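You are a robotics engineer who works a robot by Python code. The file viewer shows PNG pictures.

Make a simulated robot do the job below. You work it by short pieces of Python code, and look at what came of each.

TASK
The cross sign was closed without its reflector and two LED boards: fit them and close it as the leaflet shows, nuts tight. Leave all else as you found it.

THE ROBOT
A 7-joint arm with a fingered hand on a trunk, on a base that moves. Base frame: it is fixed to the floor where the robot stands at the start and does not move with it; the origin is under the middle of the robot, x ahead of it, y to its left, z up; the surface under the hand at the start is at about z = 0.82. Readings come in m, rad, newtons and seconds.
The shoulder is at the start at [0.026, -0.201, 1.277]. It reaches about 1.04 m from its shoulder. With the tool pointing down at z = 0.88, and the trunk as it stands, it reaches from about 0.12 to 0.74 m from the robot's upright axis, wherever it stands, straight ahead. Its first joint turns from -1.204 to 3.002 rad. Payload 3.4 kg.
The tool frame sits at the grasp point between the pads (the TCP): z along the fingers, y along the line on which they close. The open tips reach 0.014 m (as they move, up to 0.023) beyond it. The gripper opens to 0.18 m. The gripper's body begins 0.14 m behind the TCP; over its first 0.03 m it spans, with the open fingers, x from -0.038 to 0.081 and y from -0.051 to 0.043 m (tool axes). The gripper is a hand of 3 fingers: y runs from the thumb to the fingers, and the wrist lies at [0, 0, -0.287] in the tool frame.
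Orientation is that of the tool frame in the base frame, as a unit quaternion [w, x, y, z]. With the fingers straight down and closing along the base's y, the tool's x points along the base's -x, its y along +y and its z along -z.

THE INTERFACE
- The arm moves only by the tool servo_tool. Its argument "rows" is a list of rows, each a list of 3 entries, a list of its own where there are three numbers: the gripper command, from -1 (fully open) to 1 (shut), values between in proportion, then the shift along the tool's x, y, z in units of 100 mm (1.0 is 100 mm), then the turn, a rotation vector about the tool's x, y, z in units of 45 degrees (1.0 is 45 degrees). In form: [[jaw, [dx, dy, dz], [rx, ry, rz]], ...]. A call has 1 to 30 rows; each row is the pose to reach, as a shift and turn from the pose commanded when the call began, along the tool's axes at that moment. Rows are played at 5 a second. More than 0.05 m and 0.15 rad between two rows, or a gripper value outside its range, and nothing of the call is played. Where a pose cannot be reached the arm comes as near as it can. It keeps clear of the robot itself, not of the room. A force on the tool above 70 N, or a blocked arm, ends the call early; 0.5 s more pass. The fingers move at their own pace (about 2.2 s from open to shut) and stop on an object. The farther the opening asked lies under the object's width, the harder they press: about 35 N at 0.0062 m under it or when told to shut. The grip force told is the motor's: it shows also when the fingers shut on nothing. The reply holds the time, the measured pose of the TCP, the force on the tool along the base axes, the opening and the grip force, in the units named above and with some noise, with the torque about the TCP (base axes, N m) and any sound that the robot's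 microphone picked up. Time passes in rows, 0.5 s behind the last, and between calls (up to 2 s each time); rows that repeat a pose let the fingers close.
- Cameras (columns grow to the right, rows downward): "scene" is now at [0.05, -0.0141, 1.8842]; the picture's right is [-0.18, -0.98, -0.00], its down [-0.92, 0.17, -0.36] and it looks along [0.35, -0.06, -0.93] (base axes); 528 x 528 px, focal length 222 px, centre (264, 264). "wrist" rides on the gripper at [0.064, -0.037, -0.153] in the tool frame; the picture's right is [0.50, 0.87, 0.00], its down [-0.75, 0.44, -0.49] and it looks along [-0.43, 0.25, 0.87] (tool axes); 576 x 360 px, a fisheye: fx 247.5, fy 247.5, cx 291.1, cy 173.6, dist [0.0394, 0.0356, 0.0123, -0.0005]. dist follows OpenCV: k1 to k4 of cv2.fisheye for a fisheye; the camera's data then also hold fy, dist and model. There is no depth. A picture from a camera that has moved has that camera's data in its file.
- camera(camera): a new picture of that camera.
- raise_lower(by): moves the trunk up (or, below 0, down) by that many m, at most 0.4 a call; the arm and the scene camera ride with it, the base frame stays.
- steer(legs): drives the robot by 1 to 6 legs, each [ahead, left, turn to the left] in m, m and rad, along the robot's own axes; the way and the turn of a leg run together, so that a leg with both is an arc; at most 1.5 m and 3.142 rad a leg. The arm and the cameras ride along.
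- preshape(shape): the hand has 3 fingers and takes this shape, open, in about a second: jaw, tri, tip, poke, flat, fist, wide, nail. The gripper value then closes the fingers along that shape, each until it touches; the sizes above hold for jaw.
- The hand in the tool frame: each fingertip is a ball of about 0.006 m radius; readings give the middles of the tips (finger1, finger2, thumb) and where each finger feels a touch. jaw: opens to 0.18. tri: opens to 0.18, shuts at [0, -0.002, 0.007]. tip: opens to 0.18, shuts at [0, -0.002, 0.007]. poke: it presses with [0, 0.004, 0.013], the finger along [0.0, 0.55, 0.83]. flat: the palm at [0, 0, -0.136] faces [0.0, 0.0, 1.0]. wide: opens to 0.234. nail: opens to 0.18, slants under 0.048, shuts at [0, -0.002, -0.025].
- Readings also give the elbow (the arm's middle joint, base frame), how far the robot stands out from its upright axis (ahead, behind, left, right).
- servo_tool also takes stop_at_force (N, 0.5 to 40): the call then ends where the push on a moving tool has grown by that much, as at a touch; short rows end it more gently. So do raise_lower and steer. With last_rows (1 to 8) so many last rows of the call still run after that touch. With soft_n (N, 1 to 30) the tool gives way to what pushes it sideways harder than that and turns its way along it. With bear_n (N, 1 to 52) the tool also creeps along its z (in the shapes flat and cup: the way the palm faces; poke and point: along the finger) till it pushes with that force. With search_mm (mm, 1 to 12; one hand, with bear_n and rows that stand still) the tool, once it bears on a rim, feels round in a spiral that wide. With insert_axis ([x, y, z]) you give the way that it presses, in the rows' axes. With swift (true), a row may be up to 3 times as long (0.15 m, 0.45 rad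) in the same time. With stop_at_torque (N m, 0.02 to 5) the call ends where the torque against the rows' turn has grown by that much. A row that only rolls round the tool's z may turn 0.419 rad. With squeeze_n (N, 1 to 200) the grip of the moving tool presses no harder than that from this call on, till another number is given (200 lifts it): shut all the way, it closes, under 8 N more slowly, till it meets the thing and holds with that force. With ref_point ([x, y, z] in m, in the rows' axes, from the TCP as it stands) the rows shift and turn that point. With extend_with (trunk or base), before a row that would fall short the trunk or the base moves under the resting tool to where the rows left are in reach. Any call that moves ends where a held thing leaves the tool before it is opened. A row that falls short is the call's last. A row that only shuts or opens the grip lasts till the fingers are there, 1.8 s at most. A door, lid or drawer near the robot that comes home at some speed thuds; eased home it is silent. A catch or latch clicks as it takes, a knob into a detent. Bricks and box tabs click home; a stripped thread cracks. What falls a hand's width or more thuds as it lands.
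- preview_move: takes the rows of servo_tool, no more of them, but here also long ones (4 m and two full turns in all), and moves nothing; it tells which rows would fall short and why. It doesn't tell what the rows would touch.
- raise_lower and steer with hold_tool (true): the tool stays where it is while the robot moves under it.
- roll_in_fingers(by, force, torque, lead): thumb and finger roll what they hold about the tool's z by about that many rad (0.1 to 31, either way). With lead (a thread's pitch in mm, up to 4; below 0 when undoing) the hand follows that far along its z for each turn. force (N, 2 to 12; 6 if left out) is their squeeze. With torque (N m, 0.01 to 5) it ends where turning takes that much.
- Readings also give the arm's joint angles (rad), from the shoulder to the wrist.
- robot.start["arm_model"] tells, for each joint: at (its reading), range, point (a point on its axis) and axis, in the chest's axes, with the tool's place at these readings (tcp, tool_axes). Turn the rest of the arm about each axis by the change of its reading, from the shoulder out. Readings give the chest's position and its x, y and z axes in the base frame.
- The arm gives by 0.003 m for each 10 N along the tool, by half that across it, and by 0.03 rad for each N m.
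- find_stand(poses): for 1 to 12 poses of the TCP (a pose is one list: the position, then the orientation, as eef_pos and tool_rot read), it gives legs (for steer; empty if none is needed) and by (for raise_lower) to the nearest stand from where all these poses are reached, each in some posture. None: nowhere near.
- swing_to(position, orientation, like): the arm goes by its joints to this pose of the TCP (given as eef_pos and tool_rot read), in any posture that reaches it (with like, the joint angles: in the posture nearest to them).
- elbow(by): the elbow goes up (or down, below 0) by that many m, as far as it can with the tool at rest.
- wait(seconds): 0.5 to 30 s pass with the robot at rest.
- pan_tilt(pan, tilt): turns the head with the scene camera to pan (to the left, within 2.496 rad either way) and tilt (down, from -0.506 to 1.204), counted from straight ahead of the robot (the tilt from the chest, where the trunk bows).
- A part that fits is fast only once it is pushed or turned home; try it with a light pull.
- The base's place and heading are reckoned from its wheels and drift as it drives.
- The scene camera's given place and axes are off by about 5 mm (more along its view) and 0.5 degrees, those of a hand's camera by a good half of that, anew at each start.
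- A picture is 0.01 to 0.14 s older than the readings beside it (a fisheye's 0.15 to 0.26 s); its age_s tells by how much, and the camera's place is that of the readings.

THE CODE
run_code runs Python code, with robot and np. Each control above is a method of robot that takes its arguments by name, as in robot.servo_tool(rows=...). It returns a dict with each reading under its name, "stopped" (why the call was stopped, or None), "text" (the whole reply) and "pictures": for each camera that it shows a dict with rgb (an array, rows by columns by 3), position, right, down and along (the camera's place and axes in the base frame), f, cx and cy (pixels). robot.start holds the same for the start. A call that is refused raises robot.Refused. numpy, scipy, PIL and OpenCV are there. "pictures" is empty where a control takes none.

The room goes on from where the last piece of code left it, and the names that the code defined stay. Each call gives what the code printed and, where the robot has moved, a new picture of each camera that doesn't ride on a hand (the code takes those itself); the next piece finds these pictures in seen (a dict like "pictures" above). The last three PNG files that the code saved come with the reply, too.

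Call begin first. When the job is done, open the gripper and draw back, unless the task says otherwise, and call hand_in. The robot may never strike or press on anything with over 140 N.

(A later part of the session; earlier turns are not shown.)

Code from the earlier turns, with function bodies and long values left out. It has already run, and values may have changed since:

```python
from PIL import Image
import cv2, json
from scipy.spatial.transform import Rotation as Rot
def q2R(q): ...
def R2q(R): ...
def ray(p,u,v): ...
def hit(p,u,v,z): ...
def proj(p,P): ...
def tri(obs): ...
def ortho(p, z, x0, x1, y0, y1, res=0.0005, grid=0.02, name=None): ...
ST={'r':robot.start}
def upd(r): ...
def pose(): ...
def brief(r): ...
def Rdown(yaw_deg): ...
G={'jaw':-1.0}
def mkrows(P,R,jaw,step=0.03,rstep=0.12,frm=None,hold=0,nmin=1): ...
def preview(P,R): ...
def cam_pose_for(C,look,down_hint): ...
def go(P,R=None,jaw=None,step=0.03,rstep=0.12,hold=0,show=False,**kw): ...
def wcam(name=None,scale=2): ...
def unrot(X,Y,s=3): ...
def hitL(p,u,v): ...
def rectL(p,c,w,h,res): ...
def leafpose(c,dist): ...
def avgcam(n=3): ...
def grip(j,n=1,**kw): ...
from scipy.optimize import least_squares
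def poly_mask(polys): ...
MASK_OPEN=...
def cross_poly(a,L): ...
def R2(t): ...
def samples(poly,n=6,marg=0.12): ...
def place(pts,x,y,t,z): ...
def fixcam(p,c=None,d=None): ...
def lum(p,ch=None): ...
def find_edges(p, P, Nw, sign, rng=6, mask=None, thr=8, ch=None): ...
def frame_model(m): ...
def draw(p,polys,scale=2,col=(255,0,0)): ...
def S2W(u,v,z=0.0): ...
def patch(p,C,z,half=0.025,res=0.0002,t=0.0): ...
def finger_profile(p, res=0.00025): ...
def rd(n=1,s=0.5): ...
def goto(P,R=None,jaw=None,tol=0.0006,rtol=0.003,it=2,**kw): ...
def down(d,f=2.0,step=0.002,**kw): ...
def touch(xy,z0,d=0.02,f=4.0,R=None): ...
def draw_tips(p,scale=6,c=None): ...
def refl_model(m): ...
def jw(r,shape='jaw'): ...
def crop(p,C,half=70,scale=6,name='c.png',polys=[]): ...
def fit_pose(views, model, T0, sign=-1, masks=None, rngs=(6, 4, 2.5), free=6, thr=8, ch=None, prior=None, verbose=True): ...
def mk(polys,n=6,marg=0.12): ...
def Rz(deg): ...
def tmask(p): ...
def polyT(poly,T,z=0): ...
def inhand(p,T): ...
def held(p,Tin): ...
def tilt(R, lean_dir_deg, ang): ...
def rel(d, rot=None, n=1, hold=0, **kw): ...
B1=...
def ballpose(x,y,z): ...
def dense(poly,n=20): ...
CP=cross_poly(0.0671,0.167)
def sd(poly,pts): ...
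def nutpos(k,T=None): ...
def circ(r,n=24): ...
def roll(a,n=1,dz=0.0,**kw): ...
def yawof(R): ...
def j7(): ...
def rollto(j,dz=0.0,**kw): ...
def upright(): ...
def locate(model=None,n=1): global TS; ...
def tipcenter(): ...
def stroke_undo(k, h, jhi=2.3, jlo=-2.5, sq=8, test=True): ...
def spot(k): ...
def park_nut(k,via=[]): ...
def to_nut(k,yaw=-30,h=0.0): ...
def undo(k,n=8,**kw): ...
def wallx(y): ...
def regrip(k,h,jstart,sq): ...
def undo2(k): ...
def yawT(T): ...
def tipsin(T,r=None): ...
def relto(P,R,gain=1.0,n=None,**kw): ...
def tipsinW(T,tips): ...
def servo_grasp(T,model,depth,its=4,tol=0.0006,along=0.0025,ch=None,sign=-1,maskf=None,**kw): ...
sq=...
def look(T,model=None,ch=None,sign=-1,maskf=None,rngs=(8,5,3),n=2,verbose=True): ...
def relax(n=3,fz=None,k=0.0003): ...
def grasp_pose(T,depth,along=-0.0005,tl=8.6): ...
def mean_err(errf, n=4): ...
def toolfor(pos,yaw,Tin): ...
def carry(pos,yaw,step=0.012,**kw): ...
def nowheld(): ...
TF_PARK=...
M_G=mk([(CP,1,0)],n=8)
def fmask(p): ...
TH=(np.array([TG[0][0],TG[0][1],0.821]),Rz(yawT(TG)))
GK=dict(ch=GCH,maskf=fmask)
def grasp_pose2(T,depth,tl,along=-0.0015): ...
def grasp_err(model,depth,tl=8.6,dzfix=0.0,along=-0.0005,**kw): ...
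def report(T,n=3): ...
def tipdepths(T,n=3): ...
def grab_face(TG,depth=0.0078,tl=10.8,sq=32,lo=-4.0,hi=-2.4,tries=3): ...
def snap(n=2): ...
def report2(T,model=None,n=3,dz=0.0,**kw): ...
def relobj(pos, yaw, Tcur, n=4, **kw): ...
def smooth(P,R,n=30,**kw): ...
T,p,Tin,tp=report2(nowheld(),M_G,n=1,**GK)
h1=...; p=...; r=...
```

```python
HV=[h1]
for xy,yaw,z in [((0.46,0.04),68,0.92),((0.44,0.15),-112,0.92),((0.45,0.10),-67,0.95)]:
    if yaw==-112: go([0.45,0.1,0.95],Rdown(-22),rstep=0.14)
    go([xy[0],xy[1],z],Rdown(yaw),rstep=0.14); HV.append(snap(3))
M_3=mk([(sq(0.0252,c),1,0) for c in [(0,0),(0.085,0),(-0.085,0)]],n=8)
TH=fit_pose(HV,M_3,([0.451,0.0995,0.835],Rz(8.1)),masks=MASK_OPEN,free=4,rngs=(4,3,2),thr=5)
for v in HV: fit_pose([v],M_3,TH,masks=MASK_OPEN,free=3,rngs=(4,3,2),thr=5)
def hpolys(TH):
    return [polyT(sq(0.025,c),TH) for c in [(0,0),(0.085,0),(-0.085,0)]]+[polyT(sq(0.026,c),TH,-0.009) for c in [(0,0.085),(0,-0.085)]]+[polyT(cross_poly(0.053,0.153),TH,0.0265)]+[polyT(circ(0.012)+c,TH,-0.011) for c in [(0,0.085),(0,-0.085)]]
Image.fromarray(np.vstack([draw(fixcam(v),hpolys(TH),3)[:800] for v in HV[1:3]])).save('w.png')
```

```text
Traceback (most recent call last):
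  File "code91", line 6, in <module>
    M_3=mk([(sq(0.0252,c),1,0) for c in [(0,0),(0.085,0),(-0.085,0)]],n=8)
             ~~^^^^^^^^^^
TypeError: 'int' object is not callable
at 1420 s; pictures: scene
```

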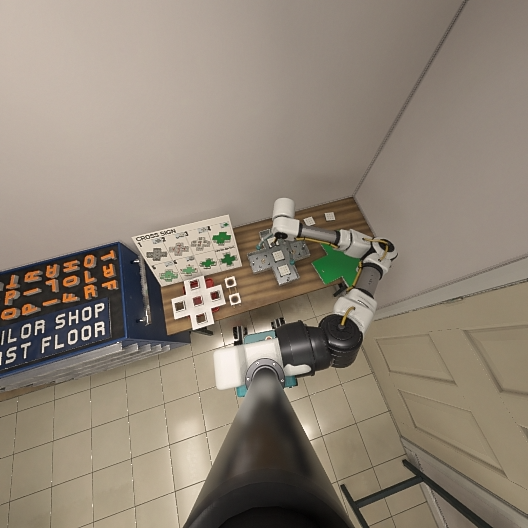

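```python
def SQ(h,c=(0,0)): return np.array([(h,-h),(h,h),(-h,h),(-h,-h)],float)+c
M_3=mk([(SQ(0.0252,c),1,0) for c in [(0,0),(0.085,0),(-0.085,0)]],n=8)
TH=fit_pose(HV,M_3,([0.451,0.0995,0.835],Rz(8.1)),masks=MASK_OPEN,free=4,rngs=(4,3,2),thr=5)
for v in HV: fit_pose([v],M_3,TH,masks=MASK_OPEN,free=3,rngs=(4,3,2),thr=5)
def hpolys(TH):
    return [polyT(SQ(0.025,c),TH) for c in [(0,0),(0.085,0),(-0.085,0)]]+[polyT(SQ(0.026,c),TH,-0.009) for c in [(0,0.085),(0,-0.085)]]+[polyT(cross_poly(0.053,0.153),TH,0.0265)]+[polyT(circ(0.012)+c,TH,-0.011) for c in [(0,0.085),(0,-0.085)]]
Image.fromarray(np.vstack([draw(fixcam(v),hpolys(TH),3)[:800] for v in HV[1:3]])).save('w.png')
```

```text
fit [0.451  0.0994 0.8374] [0.   0.   8.23] n 347 med px 0.32 inl 220
fit [0.4505 0.0997 0.8374] [0.   0.   8.05] n 76 med px 0.23 inl 62
fit [0.4509 0.0992 0.8374] [0.   0.   8.12] n 84 med px 0.13 inl 53
fit [0.4519 0.0993 0.8374] [0.  0.  8.3] n 96 med px 0.17 inl 68
fit [0.4512 0.1001 0.8374] [0.   0.   8.21] n 93 med px 0.30 inl 76
at 1420 s; pictures: w.png
```

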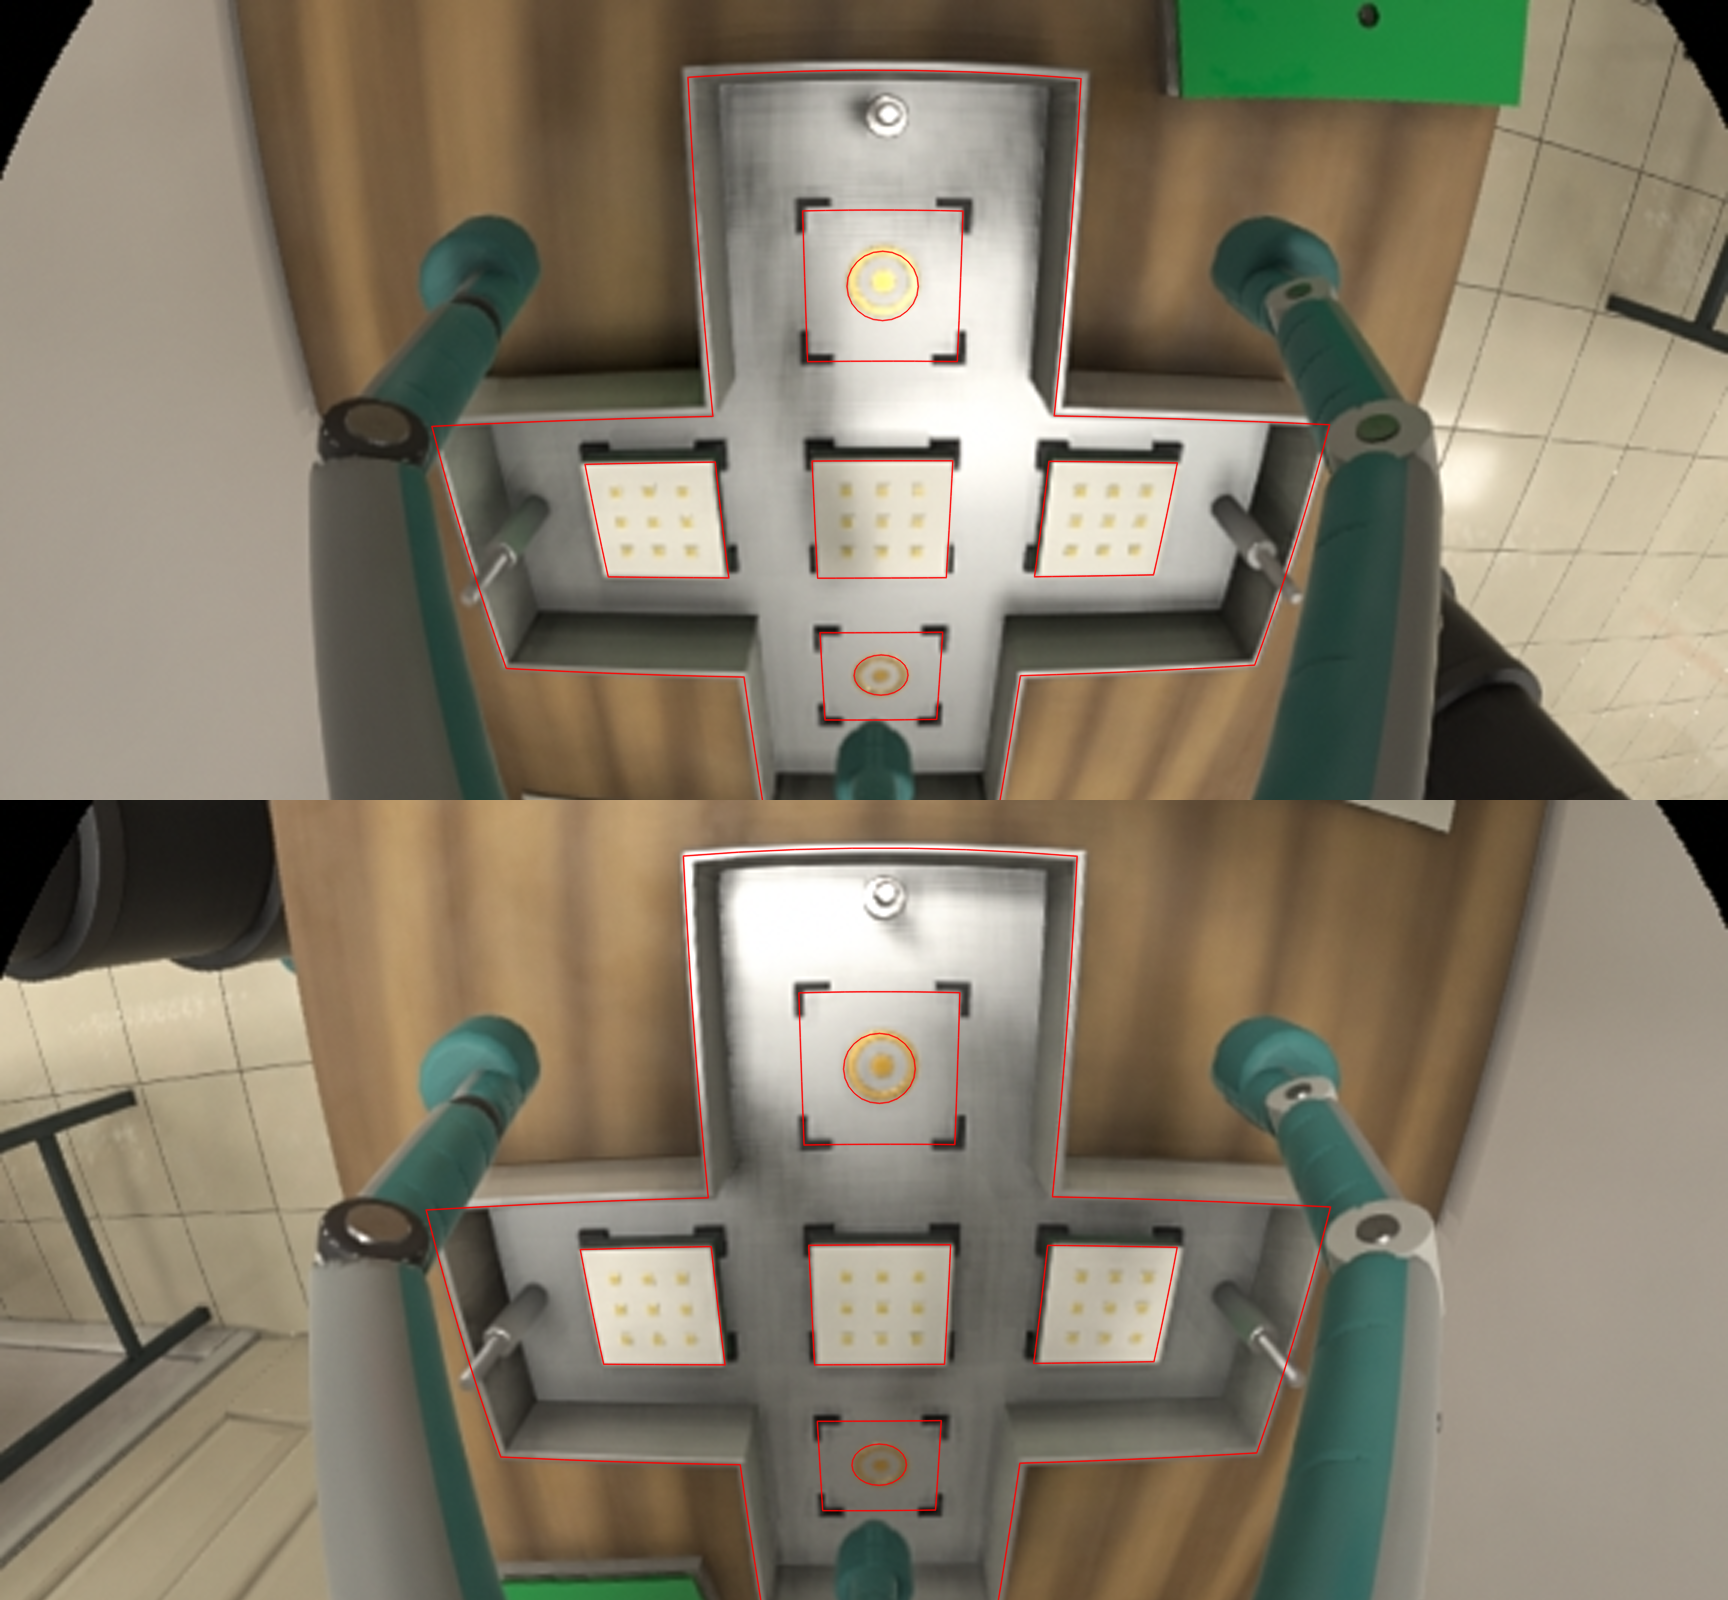

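```python
E2=np.array([-0.866,0.5,0.0])
M_B=mk([(SQ(0.0252),1,0)],n=8)
def board_pose(Tb,dirdeg,z,off=0.024):
    R=Rdown(dirdeg-30); return np.array([Tb[0][0],Tb[0][1],z])-R@E2*off,R
go([0.50,0.0,0.95],Rdown(-20),rstep=0.14)
P,R=board_pose(B1,10.7,0.90); go(P,R,jaw=jw(0.063)); P,R=board_pose(B1,10.7,0.86); r=go(P,R,stop_at_force=4,show=True); print(r['stands out'])
def lookb(Tb,n=2,free=3,rngs=(6,3,2)):
    p=snap(n); Tb=fit_pose([p],M_B,Tb,masks=tmask(p),free=free,rngs=rngs); return Tb,p
B1=(np.array([B1[0][0],B1[0][1],0.833]),Rz(yawT(B1)))
B1,p=lookb(B1)
P,R=board_pose(B1,yawT(B1),0.845); relto(P,R)
r=down(0.016,3.5,0.001); print(brief(r)); rel([0,0,0.0015])
B1,p=lookb(B1); print(inhand(p,B1)[0]@E2,inhand(p,B1)[0])
r=grip(1.0,30,squeeze_n=8); print(brief(r),r['fingertips'],r.get('touch'))
r=grip(1.0,5); print(brief(r),r['fingertips'],r.get('touch'))
B1,p=lookb(B1); crop(p,B1[0],polys=[polyT(SQ(0.025),B1)])
```

```text
clock 1425.6 | eef_pos [0.5987, -0.122, 0.8607] | tool_rot [0.0, 0.168, 0.986, 0.0] | force [1.0, -0.2, 0.3] | ft_torque [-0.02, 0.0, 0.02] | width 0.1141 | gripper_force 0.0 | stopped None
[0.717, 0.274, 0.26, 0.559]
fit [ 0.6244 -0.1181  0.833 ] [ 0.    0.   10.75] n 32 med px 0.06 inl 32
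clock 1431.1 | eef_pos [0.6, -0.1244, 0.8356] | tool_rot [0.001, 0.168, 0.986, 0.002] | force [0.3, -0.1, 2.0] | ft_torque [0.01, -0.07, -0.04] | width 0.1142 | gripper_force 0.1 | stopped stopped in row 16: the force on the tool changed by as much as was asked; the commanded pose now lies on the row's line, as far along as the tool got
fit [ 0.6248 -0.1173  0.833 ] [ 0.    0.   10.67] n 30 med px 0.13 inl 26
0.024713241819751947 [-0.0205  0.0139  0.0024]
clock 1441.8 | eef_pos [0.5995, -0.1236, 0.8353] | tool_rot [0.0, 0.169, 0.986, -0.002] | force [0.1, -0.5, 0.5] | ft_torque [-0.02, 0.01, 0.02] | width 0.0563 | gripper_force 8.3 | stopped None [[0.0281, 0.0154, 0.0071], [-0.0305, 0.0162, 0.0068], [0.0002, -0.0337, 0.0071]] [[0.0269, 0.013, 0.0068], [-0.0259, 0.0138, 0.0074], [0.0022, -0.032, 0.0071]]
clock 1442.9 | eef_pos [0.5995, -0.1236, 0.8353] | tool_rot [0.0, 0.169, 0.986, -0.002] | force [0.2, -0.2, -0.9] | ft_torque [-0.01, 0.02, 0.01] | width 0.0563 | gripper_force 8.1 | stopped None [[0.0281, 0.0154, 0.0071], [-0.0305, 0.0162, 0.0068], [0.0002, -0.0337, 0.0071]] [[0.0277, 0.0126, 0.0069], [-0.0266, 0.0139, 0.0068], [0.0033, -0.0309, 0.0067]]
fit [ 0.5906 -0.125   0.833 ] [ 0.    0.   10.11] n 11 med px 0.18 inl 9
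at 1443 s; pictures: scene, c.png
```

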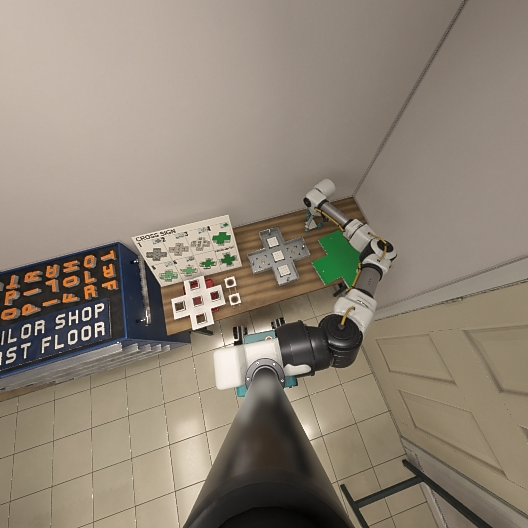

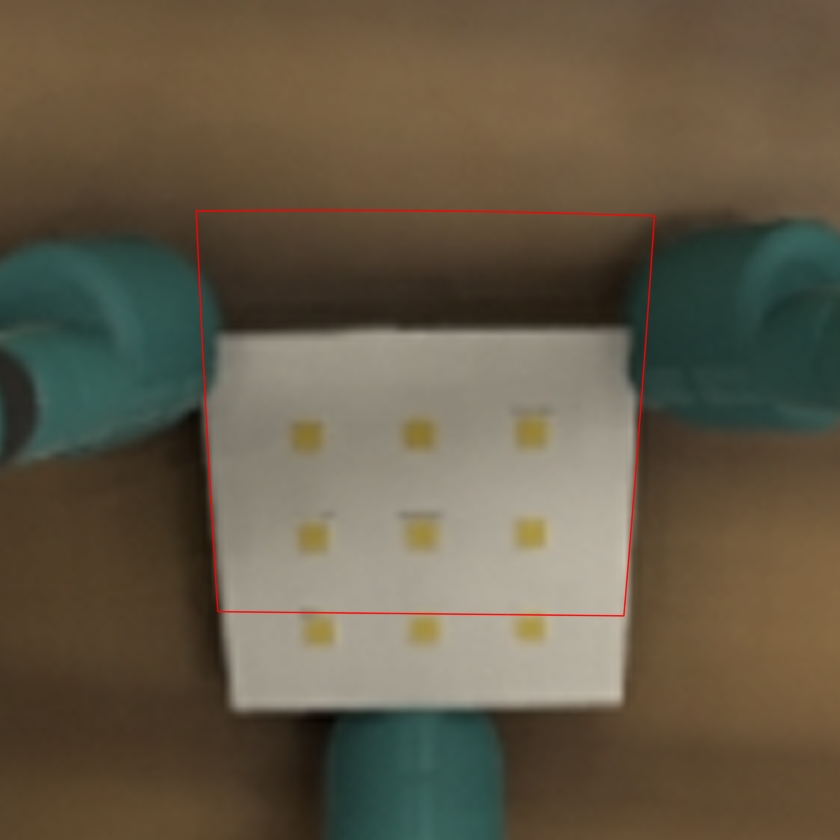

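```python
r=grip(jw(0.0365),3); print(brief(r),r['fingertips'],r.get('touch'))
r=grip(jw(0.042),3)
p0,R=pose(); B1=(p0+R@E2*0.003,Rz(10.3)); B1[0][2]=0.833
B1,p=lookb(B1); Ti=inhand(p,B1); print(Ti[0],Ti[0]@E2)
r=rel([0,0,0.0025]+(R@E2)*(Ti[0]@E2-0.001),n=2)
B1,p=lookb(B1,free=4); Ti=inhand(p,B1); print(Ti[0],Ti[0]@E2)
r=grip(1.0,14,squeeze_n=5); print(brief(r),r['fingertips'],r.get('touch'))
r=rel([0,0,0.015],n=4); r=rd(2); print(brief(r),r['fingertips'],r.get('touch'))
B1,p=lookb((B1[0]+[0,0,0.015],B1[1]),free=4); Tin=inhand(p,B1); print(Tin[0],Tin[0]@E2)
crop(p,B1[0],polys=[polyT(SQ(0.025),B1)])
```

```text
clock 1444.6 | eef_pos [0.5995, -0.1235, 0.8355] | tool_rot [0.0, 0.169, 0.986, -0.002] | force [-0.6, -0.2, -0.3] | ft_torque [0.0, 0.01, 0.01] | width 0.0602 | gripper_force 0.1 | stopped None [[0.0314, 0.0172, 0.007], [-0.0325, 0.0167, 0.0072], [-0.0003, -0.0359, 0.0073]] None
fit [ 0.6038 -0.1224  0.833 ] [ 0.    0.   12.35] n 32 med px 0.19 inl 31
[-0.0026  0.002   0.0025] 0.003231740673922871
fit [ 0.6041 -0.1228  0.8331] [ 0.    0.   12.13] n 32 med px 0.09 inl 32
[-0.0005  0.0007  0.0066] 0.0007671148013527334
clock 1450.9 | eef_pos [0.6027, -0.1229, 0.8372] | tool_rot [0.0, 0.169, 0.986, -0.002] | force [0.2, 0.3, -0.1] | ft_torque [-0.03, -0.03, 0.0] | width 0.052 | gripper_force 4.8 | stopped None [[0.0293, 0.0184, 0.0065], [-0.0225, 0.0139, 0.0062], [0.0001, -0.0333, 0.0067]] [[0.0275, 0.0137, 0.006], [-0.0191, 0.0125, 0.0071], [0.0017, -0.0289, 0.0073]]
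clock 1453.2 | eef_pos [0.6024, -0.1234, 0.852] | tool_rot [0.0, 0.1689357321785338, 0.9856250409942859, -0.001999239434065489] | force [0.35, 0.45, -0.5] | ft_torque [0.01, 0.05, 0.01] | width 0.053 | gripper_force 4.8 | stopped None [[0.0293, 0.0184, 0.0065], [-0.0225, 0.0139, 0.0062], [-0.0001, -0.0334, 0.0058]] [[0.0268, 0.0142, 0.0068], [-0.0189, 0.0113, 0.007], [0.002, -0.0285, 0.0072]]
fit [ 0.5989 -0.1225  0.8466] [ 0.    0.   12.39] n 22 med px 0.11 inl 22
[ 0.0033 -0.0002  0.0063] -0.00295509639075242
at 1454 s; pictures: scene, c.png
```

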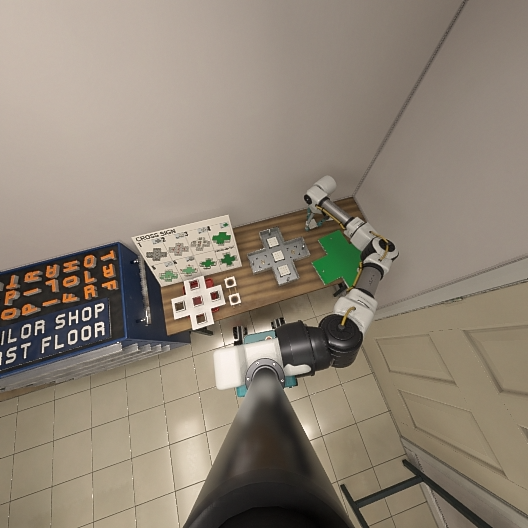

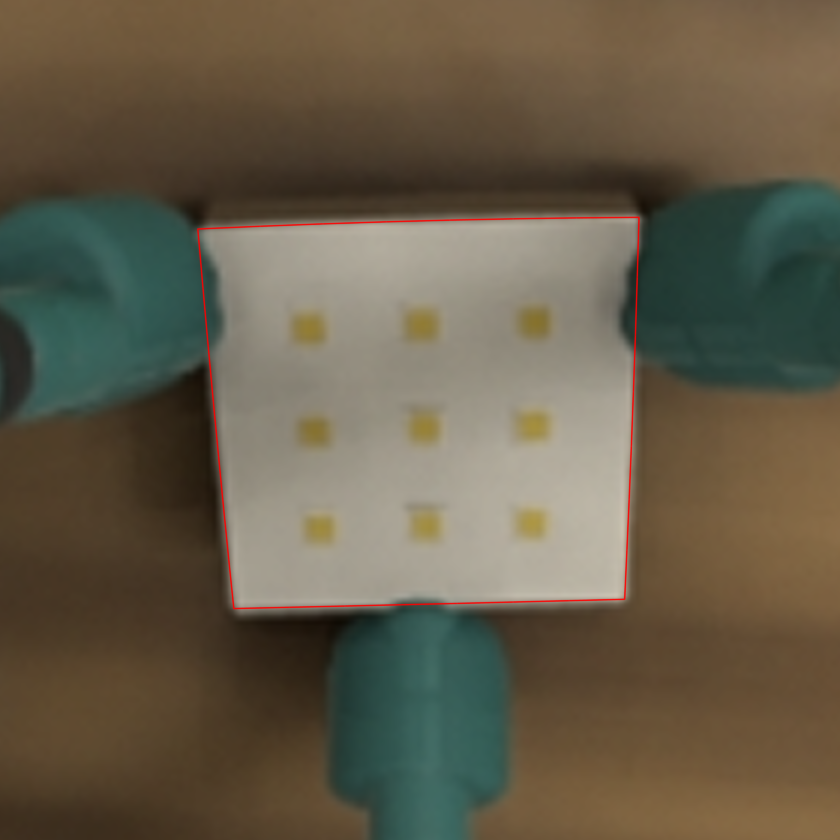

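```python
def guide_pts(c,ho,z):
    P=[];N=[]
    for sx in(-1,1):
        for sy in(-1,1):
            for t in (0.0205,0.0245):
                P.append([c[0]+sx*ho,c[1]+sy*t,z]);N.append([-sx,0,0]);P.append([c[0]+sx*t,c[1]+sy*ho,z]);N.append([0,-sy,0])
    return np.array(P),np.array(N,float)
def housing_model(m,seats=((0,0.085),(0,-0.085)),boards=((0,0),(0.085,0),(-0.085,0))):
    ao,Lo,zr,hb,zb,ho,zg=m
    P,N=mk([(cross_poly(ao,Lo),1,zr)],n=6); P2,N2=mk([(SQ(hb,c),1,zb) for c in boards],n=6)
    g=[guide_pts(c,ho,zg) for c in seats]
    return np.vstack([P,P2]+[x[0] for x in g]),np.vstack([N,N2]+[x[1] for x in g])
hm=np.array([0.055,0.155,0.863,0.0252,0.8365,0.0288,0.826]); hp=np.array([0.451,0.0994,np.radians(8.2)]); D=np.zeros((len(HV),6))
def hworld(hp,hm):
    P,N=housing_model(hm); R=Rz(np.degrees(hp[2])); return P@R.T+[hp[0],hp[1],0],N@R.T
for rng in (3,2.5,2):
    P,N=hworld(hp,hm); E=[find_edges(fixcam(v,None,D[i]),P,N,-1,rng=rng,mask=MASK_OPEN,thr=6) for i,v in enumerate(HV)]
    def res(z):
        P,_=hworld(z[:3],z[3:10]); d=z[10:].reshape(-1,6)
        return np.concatenate([((proj(fixcam(v,None,d[i]),P)-E[i][0])*E[i][1]).sum(1)[E[i][2]]/0.25 for i,v in enumerate(HV)]+[(d[:,:3]/0.0006).ravel(),(d[:,3:]/0.002).ravel(),[(z[4]-0.155)/0.0003]])
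    s=least_squares(res,np.r_[hp,hm,D.ravel()],loss='cauchy',x_scale=0.001); hp=s.x[:3];hm=s.x[3:10];D=s.x[10:].reshape(-1,6)
    print(hp,np.degrees(hp[2]),hm,np.median(np.abs(s.fun))*0.25,len(s.fun))
ZFL=0.824
HM=hm-np.array([0,0,1,0,1,0,1])*ZFL
M_H=housing_model(HM); TH=(np.array([hp[0],hp[1],ZFL]),Rz(np.degrees(hp[2])))
for v in HV: fit_pose([v],M_H,TH,masks=MASK_OPEN,free=6,rngs=(3,2),thr=6)
Image.fromarray(np.hstack([crop(HV[1],TH[0]+TH[1]@np.array([0,-0.085,0]),half=45,scale=9,name=None),crop(HV[1],TH[0]+TH[1]@np.array([0.04,0.0,0]),half=45,scale=9,name=None)])).save('c.png')
```

```text
[0.451  0.101  0.1422] 8.147743311361504 [0.0543 0.1529 0.8644 0.0248 0.8397 0.0284 0.8305] 0.11167320378655729 645
[0.4509 0.101  0.1422] 8.147566341067494 [0.0543 0.153  0.8644 0.0248 0.8397 0.0284 0.8306] 0.11283068600536947 644
[0.4509 0.101  0.1422] 8.147122205051913 [0.0543 0.153  0.8644 0.0248 0.8397 0.0284 0.8305] 0.11138906923921228 643
fit [0.4496 0.0995 0.8234] [-0.28 -0.09  8.08] n 142 med px 0.11 inl 135
fit [0.4513 0.0973 0.8252] [ 0.15 -0.02  8.11] n 156 med px 0.09 inl 152
fit [0.4517 0.1006 0.8242] [-0.27 -0.04  8.2 ] n 161 med px 0.12 inl 155
fit [0.4506 0.1006 0.8244] [-0.13 -0.04  8.18] n 159 med px 0.10 inl 155
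at 1454 s; pictures: c.png
```

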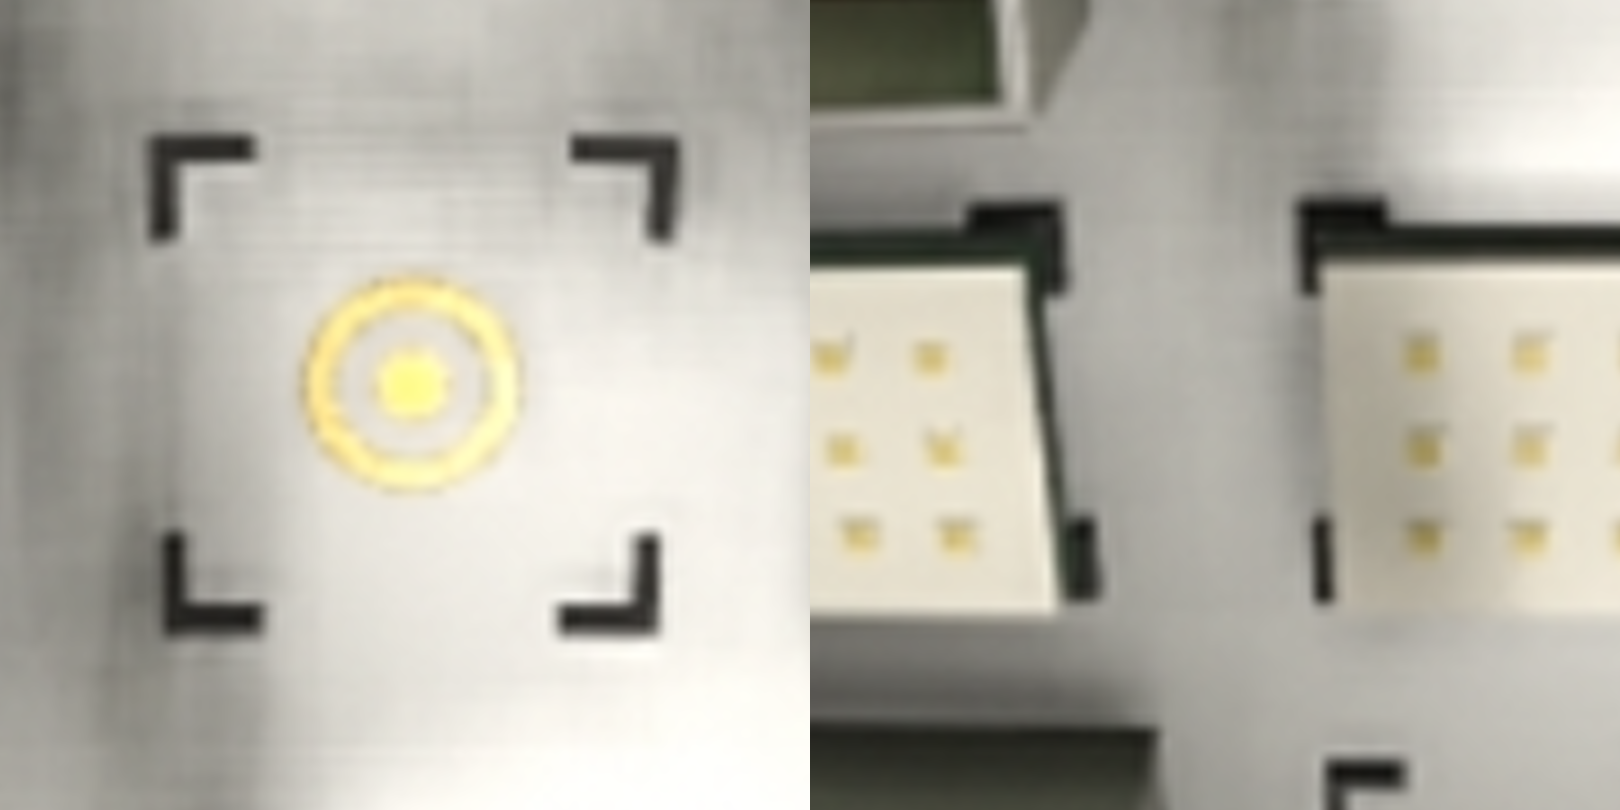

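```python
HB=HM[3]; M_B=mk([(SQ(HB),1,0)],n=8); BT=0.012; ZB=HM[4]
def board_target(TH,seat,h,alpha=12,x0=-0.0238):
    Rl=Rot.from_euler('y',-alpha,degrees=True).as_matrix()
    e=np.array([x0,seat,ZB-BT+h]); o=e-Rl@np.array([-HB,0,-BT])
    return TH[0]+TH[1]@o,TH[1]@Rl
def tool_for(Tobj,Tin):
    R=Tobj[1]@Tin[1].T; return Tobj[0]-R@Tin[0],R
def fit_inhand(p,Tin,model,**kw):
    # fit in the tool's own frame (x, y, z and turn about the tool's z), the tool taken as upright
    q=dict(p); Rv=Rdown(0)@p['R'].T
    q['position']=Rv@(p['position']-p['tcp'])
    for k in('right','down','along'): q[k]=Rv@p[k]
    T=fit_pose([q],model,(Rdown(0)@Tin[0],Rdown(0)@Tin[1]),**kw)
    return Rdown(0).T@T[0],Rdown(0).T@T[1]
def bmask(p,Tb):
    m=np.zeros((360,576),np.uint8); q=fixcam(p)
    pts=np.vstack([proj(q,polyT(SQ(HB),Tb,z)) for z in (0,-BT)]); cv2.fillConvexPoly(m,cv2.convexHull(pts.round().astype(np.int32)),1)
    return cv2.dilate(m,np.ones((7,7),np.uint8))>0
def finger_mask(p):
    m=tmask(p).astype(np.uint8)
    # the grey backs of the two near fingers
    m2=cv2.dilate(m,np.ones((1,41),np.uint8)); m2[:135]=m[:135]; m2[:,200:376]=m[:,200:376]
    return m2>0
def see_board(seat,verbose=True):
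    global TH,Tin
    p=snap(2); fm=finger_mask(p)
    Tin=fit_inhand(p,Tin,M_B,masks=tmask(p),free=4,rngs=(3,2),verbose=False,thr=5); Tb=held(p,Tin)
    Th=fit_pose([p],M_H,TH,masks=fm|bmask(p,Tb),free=4,rngs=(5,3),thr=6,verbose=False); Th=fit_pose([p],M_H,Th,masks=fm|bmask(p,Tb),free=6,rngs=(2.5,2),thr=6,verbose=verbose)
    Rr=Th[1].T@Tb[1]; o=Th[1].T@(Tb[0]-Th[0]); cs=np.array([o+Rr@np.array([-HB,s*HB,-BT]) for s in(-1,1)])-[0,seat,ZB-BT]
    if verbose: print('   low corners',(cs*1000).round(1).tolist(),'rpy',Rot.from_matrix(Rr).as_euler('xyz',degrees=True).round(1),'inhand',(Tin[0]*1000).round(1),'f',ST['r']['force'])
    TH=(Th[0],Rz(yawT(Th))); return p,Th,Tb,cs
Tin=fit_inhand(p,Tin,M_B,masks=tmask(p),free=4,rngs=(3,2),thr=5); print(Tin[0])
rel([0,0,0.06],n=4)
seat=-0.085
go(*tool_for(board_target(TH,seat,0.08),Tin),step=0.02,show=True)
go(*tool_for(board_target(TH,seat,0.025),Tin),step=0.01,show=True,stop_at_force=3)
p,Th,Tb,cs=see_board(seat)
def show_board(p,Th,Tb,seat,name='c.png'):
    crop(p,Tb[0],half=75,scale=6,name=name,polys=[polyT(SQ(HB),Tb),polyT(SQ(HM[5],(0,seat)),Th,HM[6]),polyT(cross_poly(HM[0],HM[1]),Th,HM[2]),polyT(SQ(HB),Th,ZB)])
show_board(p,Th,Tb,seat); Image.fromarray(p['rgb']).resize((1152,720),Image.LANCZOS).save('w.png')
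```

```text
fit [-0.0043 -0.0008 -0.0035] [ 0.21 -0.09 31.81] n 22 med px 0.11 inl 22
[ 0.0043 -0.0008  0.0035]
clock 1458.0 | eef_pos [0.4654, 0.0137, 0.9283] | tool_rot [0.095, 0.202, 0.974, 0.034] | force [-0.7, -0.3, -0.1] | ft_torque [-0.01, 0.01, 0.01] | width 0.0531 | gripper_force 4.9 | stopped None
clock 1460.8 | eef_pos [0.4656, 0.0165, 0.8721] | tool_rot [0.102, 0.205, 0.973, 0.035] | force [-1.0, 0.0, 0.7] | ft_torque [0.01, 0.01, -0.03] | width 0.0528 | gripper_force 4.9 | stopped None
fit [0.4486 0.099  0.8241] [0.02 0.05 8.09] n 107 med px 0.17 inl 95
   low corners [[-19.4, -20.5, 23.5], [-18.8, 29.0, 23.6]] rpy [  0.1 -12.5  -0.7] inhand [ 3.7 -0.5  5.1] f [-0.4, 0.3, -0.3]
at 1461 s; pictures: scene, c.png, w.png
```

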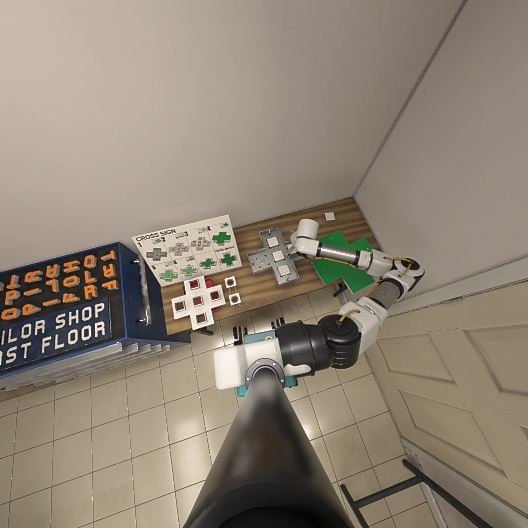

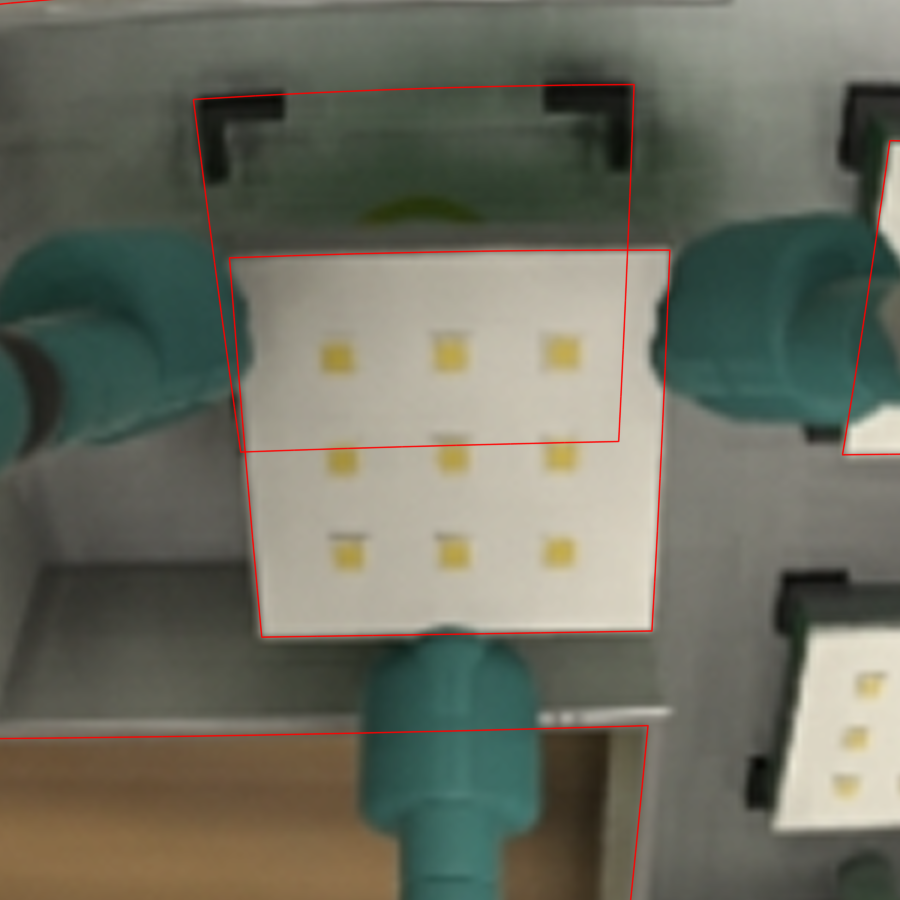

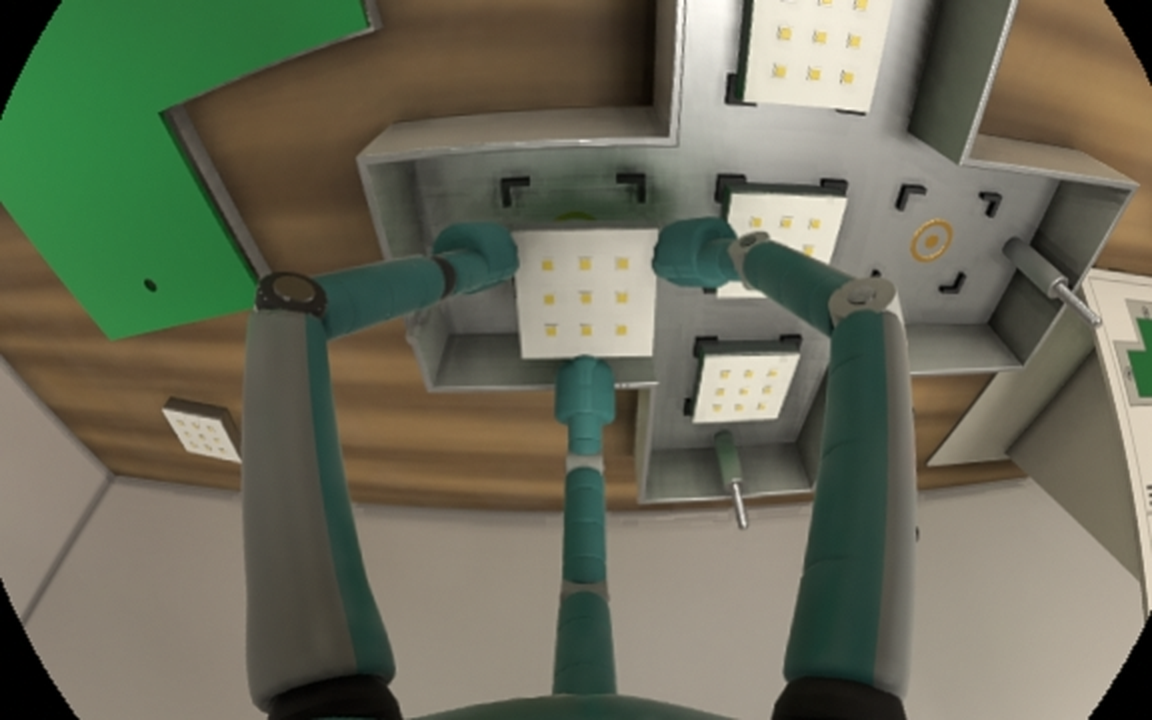

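```python
import inspect
seat=-0.085
p,Th,Tb,cs=see_board(seat); show_board(p,Th,Tb,seat)
from PIL import Image
Image.fromarray(p['rgb']).resize((1152,720)).save('w.png')
print(pose()[0],HM,HB,ZB,BT)
```

```text
fit [0.4488 0.099  0.8241] [0.02 0.05 8.09] n 107 med px 0.18 inl 95
   low corners [[-19.5, -20.6, 23.5], [-19.0, 29.0, 23.7]] rpy [  0.1 -12.5  -0.7] inhand [ 3.7 -0.5  5.1] f [0.4, -1.0, -1.3]
[0.4654 0.0164 0.8721] [0.0543 0.153  0.0404 0.0248 0.0157 0.0284 0.0065] 0.024769607288782688 0.015705568198300268 0.012
at 1462 s; pictures: scene, c.png, w.png
```

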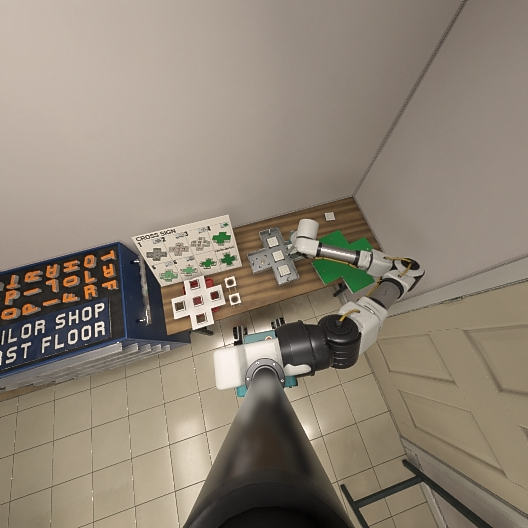

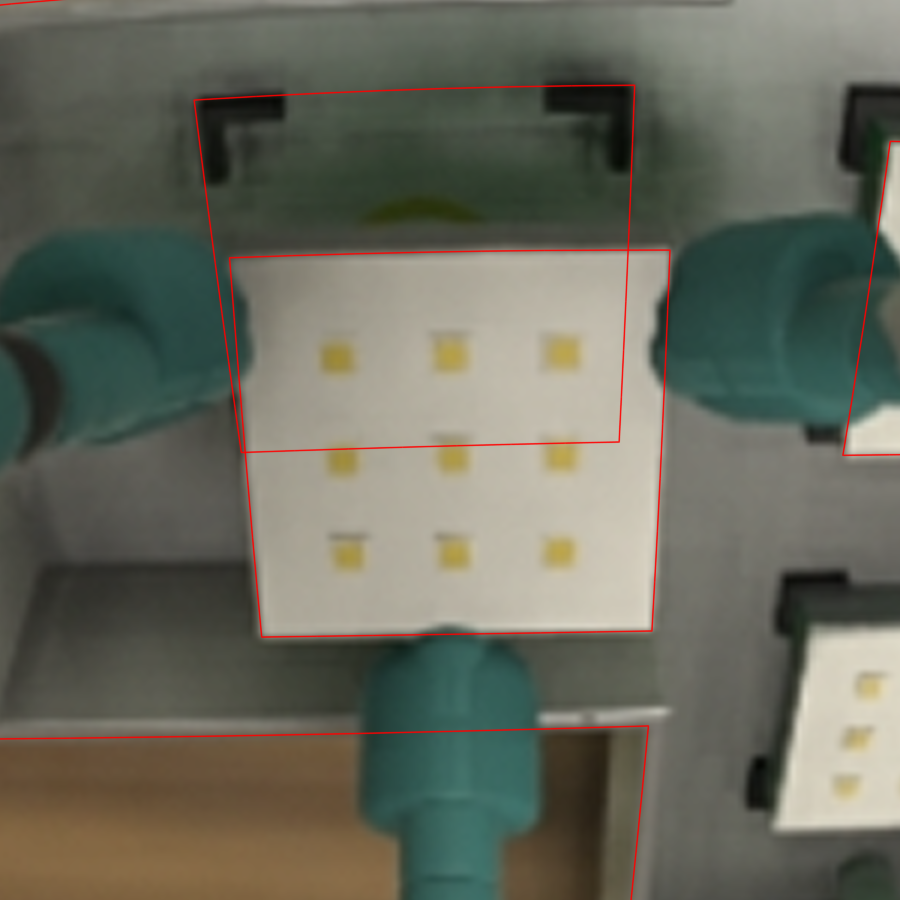

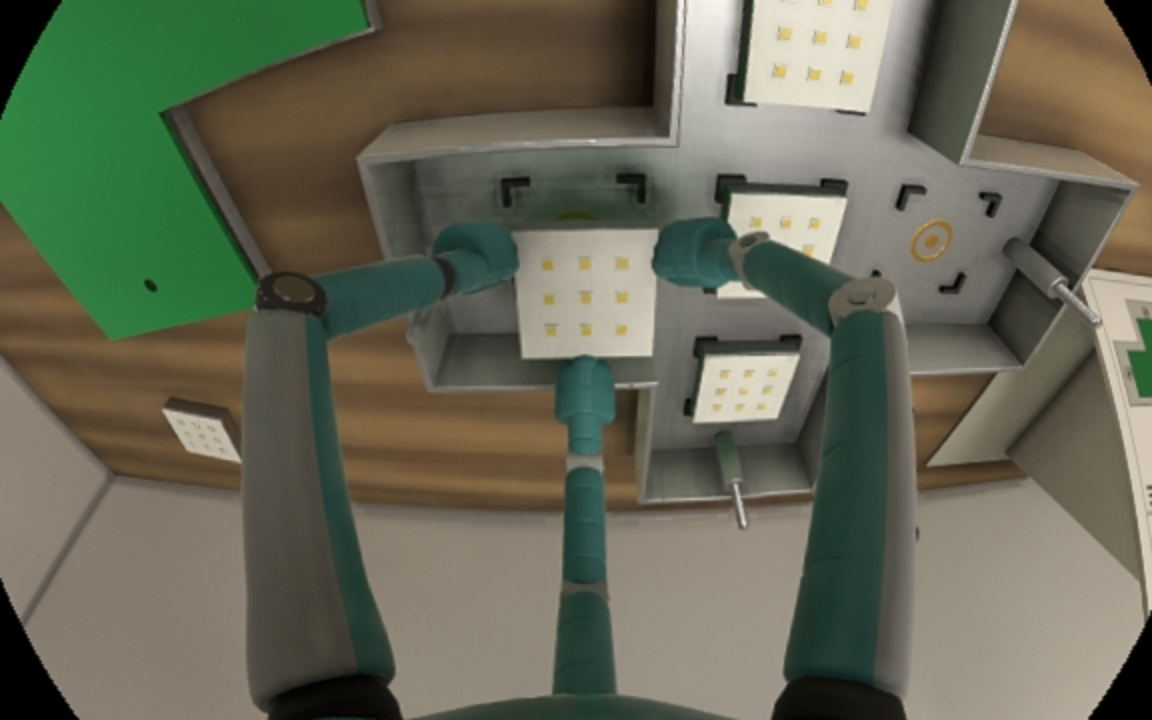

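```python
def seat_err(seat,h,x0=-0.0238,verbose=False):
    def f():
        p,Th,Tb,cs=see_board(seat,verbose)
        Rr=Th[1].T@Tb[1]; e=cs.mean(0); yaw=np.arctan2(-(cs[1]-cs[0])[0],(cs[1]-cs[0])[1])
        roll_=np.arctan2((cs[1]-cs[0])[2],(cs[1]-cs[0])[1])
        d=Th[1]@(np.array([x0,0,h])-e); w=Th[1]@np.array([0,0,-yaw])
        # turn about the low edge's middle
        em=Th[0]+Th[1]@(e+[0,seat,ZB-BT]); d=d+np.cross(w,p['tcp']-em)
        LAST['b']=(p,Th,Tb,cs)
        return d,w
    return f
LAST={}
d,w=mean_err(seat_err(seat,0.0235),3)
r=rel([d[0],d[1],0],w,n=3,stop_at_force=3); print(brief(r))
r=down(0.012,f=2.0); print(brief(r))
d,w=mean_err(seat_err(seat,0.010,verbose=True),4)
show_board(*LAST['b'][:3],seat)
```

```text
mean err [-3.3 -4.6  0.2] [-0.    0.    0.69] sd [0.4 0.2 0.4]
clock 1465.7 | eef_pos [0.4617, 0.0122, 0.8726] | tool_rot [0.1, 0.201, 0.974, 0.036] | force [0.5, 0.0, 0.1] | ft_torque [0.0, 0.0, 0.03] | width 0.0527 | gripper_force 4.6 | stopped None
clock 1467.3 | eef_pos [0.4627, 0.0114, 0.8601] | tool_rot [0.1, 0.201, 0.974, 0.036] | force [0.2, 0.4, -0.7] | ft_torque [-0.02, 0.0, 0.01] | width 0.0527 | gripper_force 4.8 | stopped None
fit [0.45   0.0978 0.8237] [-0.22  0.02  8.02] n 108 med px 0.19 inl 91
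   low corners [[-23.9, -24.4, 11.0], [-24.1, 25.1, 11.2]] rpy [  0.2 -12.4   0.3] inhand [ 4.  -0.7  4.7] f [0.0, -0.3, -0.6]
fit [0.4488 0.0977 0.8237] [-0.   -0.02  8.18] n 106 med px 0.17 inl 85
   low corners [[-23.7, -24.0, 12.2], [-23.2, 25.5, 12.5]] rpy [  0.3 -12.4  -0.7] inhand [ 3.8 -0.7  4.9] f [0.1, -1.2, -1.0]
fit [0.4485 0.098  0.8243] [-0.13  0.08  8.11] n 109 med px 0.21 inl 88
   low corners [[-23.9, -23.5, 11.3], [-23.7, 26.0, 11.5]] rpy [  0.2 -12.4  -0.2] inhand [ 3.8 -0.6  4.9] f [-0.2, 0.1, -0.2]
fit [0.4488 0.0972 0.8238] [-0.02  0.06  8.08] n 107 med px 0.21 inl 91
   low corners [[-23.6, -24.2, 12.2], [-23.5, 25.3, 12.4]] rpy [  0.2 -12.4  -0.2] inhand [ 3.8 -0.6  4.9] f [0.4, 0.3, -1.0]
  mean err [ 0.  -0.7 -2.3] [ 0.   -0.    0.14] sd [0.2 0.3 0.1]
at 1471 s; pictures: scene, c.png
```

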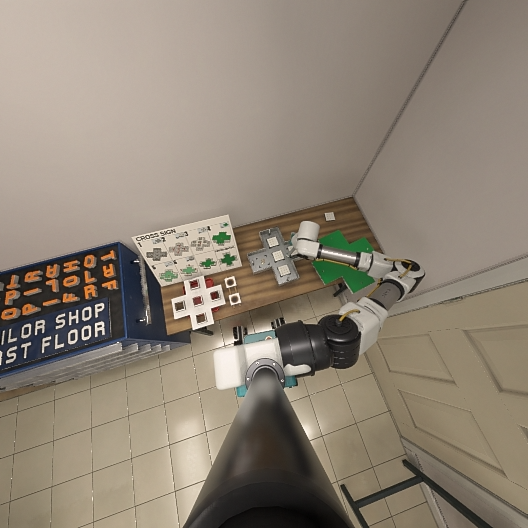

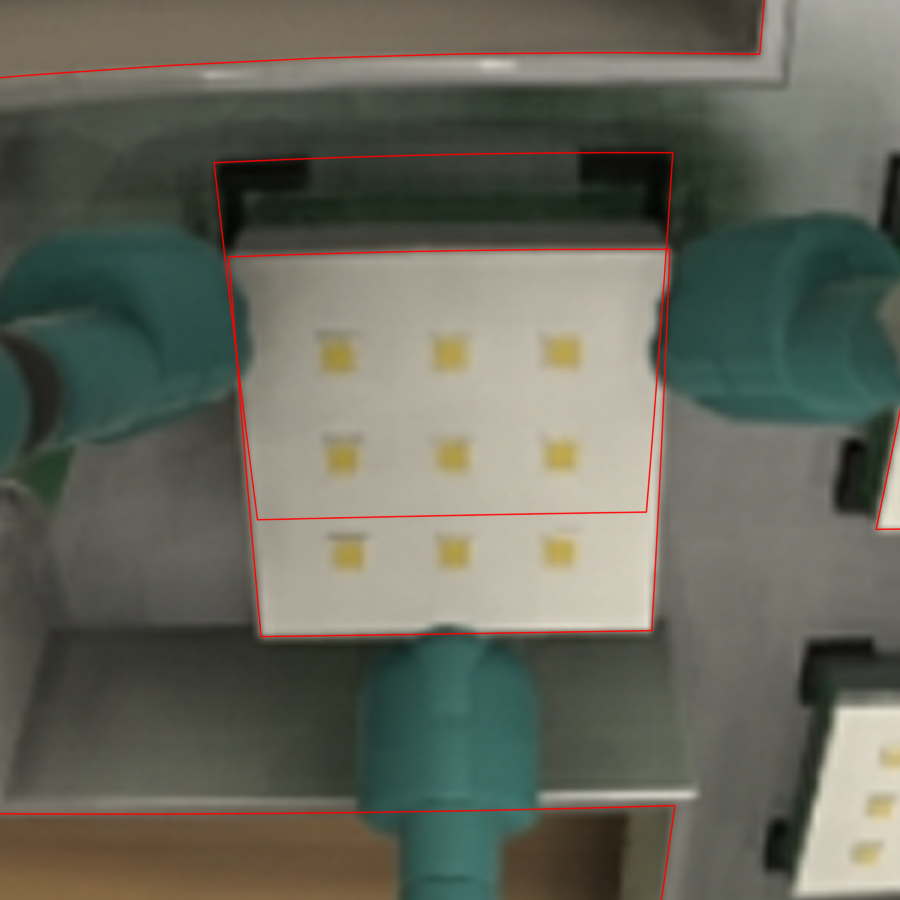

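```python
r=rel([d[0],d[1],-0.006],w,n=4,stop_at_force=2); print(brief(r))
d,w=mean_err(seat_err(seat,0.005,verbose=True),4)
show_board(*LAST['b'][:3],seat)
```

```text
clock 1472.5 | eef_pos [0.4623, 0.0117, 0.8566] | tool_rot [0.1, 0.197, 0.975, 0.036] | force [-0.4, 0.7, -1.0] | ft_torque [-0.01, 0.01, 0.0] | width 0.0528 | gripper_force 4.5 | stopped None
fit [0.449  0.0974 0.8239] [-0.05 -0.06  7.99] n 102 med px 0.18 inl 80
   low corners [[-23.9, -24.7, 7.0], [-24.3, 24.9, 7.1]] rpy [  0.2 -12.2   0.5] inhand [ 3.9 -0.7  4.8] f [0.2, 0.7, -0.4]
fit [0.4486 0.0979 0.8233] [-0.28  0.09  8.05] n 105 med px 0.21 inl 80
   low corners [[-23.8, -24.5, 7.3], [-24.3, 25.0, 7.7]] rpy [  0.4 -12.4   0.5] inhand [ 3.9 -0.8  4.7] f [0.2, -0.2, -0.5]
fit [0.4487 0.0979 0.8237] [-0.24  0.13  8.07] n 104 med px 0.16 inl 76
   low corners [[-23.9, -25.4, 5.7], [-24.4, 24.2, 6.0]] rpy [  0.4 -12.3   0.5] inhand [ 3.9 -0.8  4.8] f [-0.3, -0.3, 0.3]
fit [0.4485 0.0967 0.8233] [-0.04  0.05  8.08] n 102 med px 0.18 inl 81
   low corners [[-24.3, -24.8, 7.1], [-24.8, 24.7, 7.3]] rpy [  0.2 -12.3   0.5] inhand [ 3.9 -0.8  4.7] f [-0.1, -0.5, 0.7]
  mean err [ 0.4 -0.1 -2.4] [-0.   -0.   -0.54] sd [0.2 0.3 0.4]
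at 1476 s; pictures: scene, c.png
```

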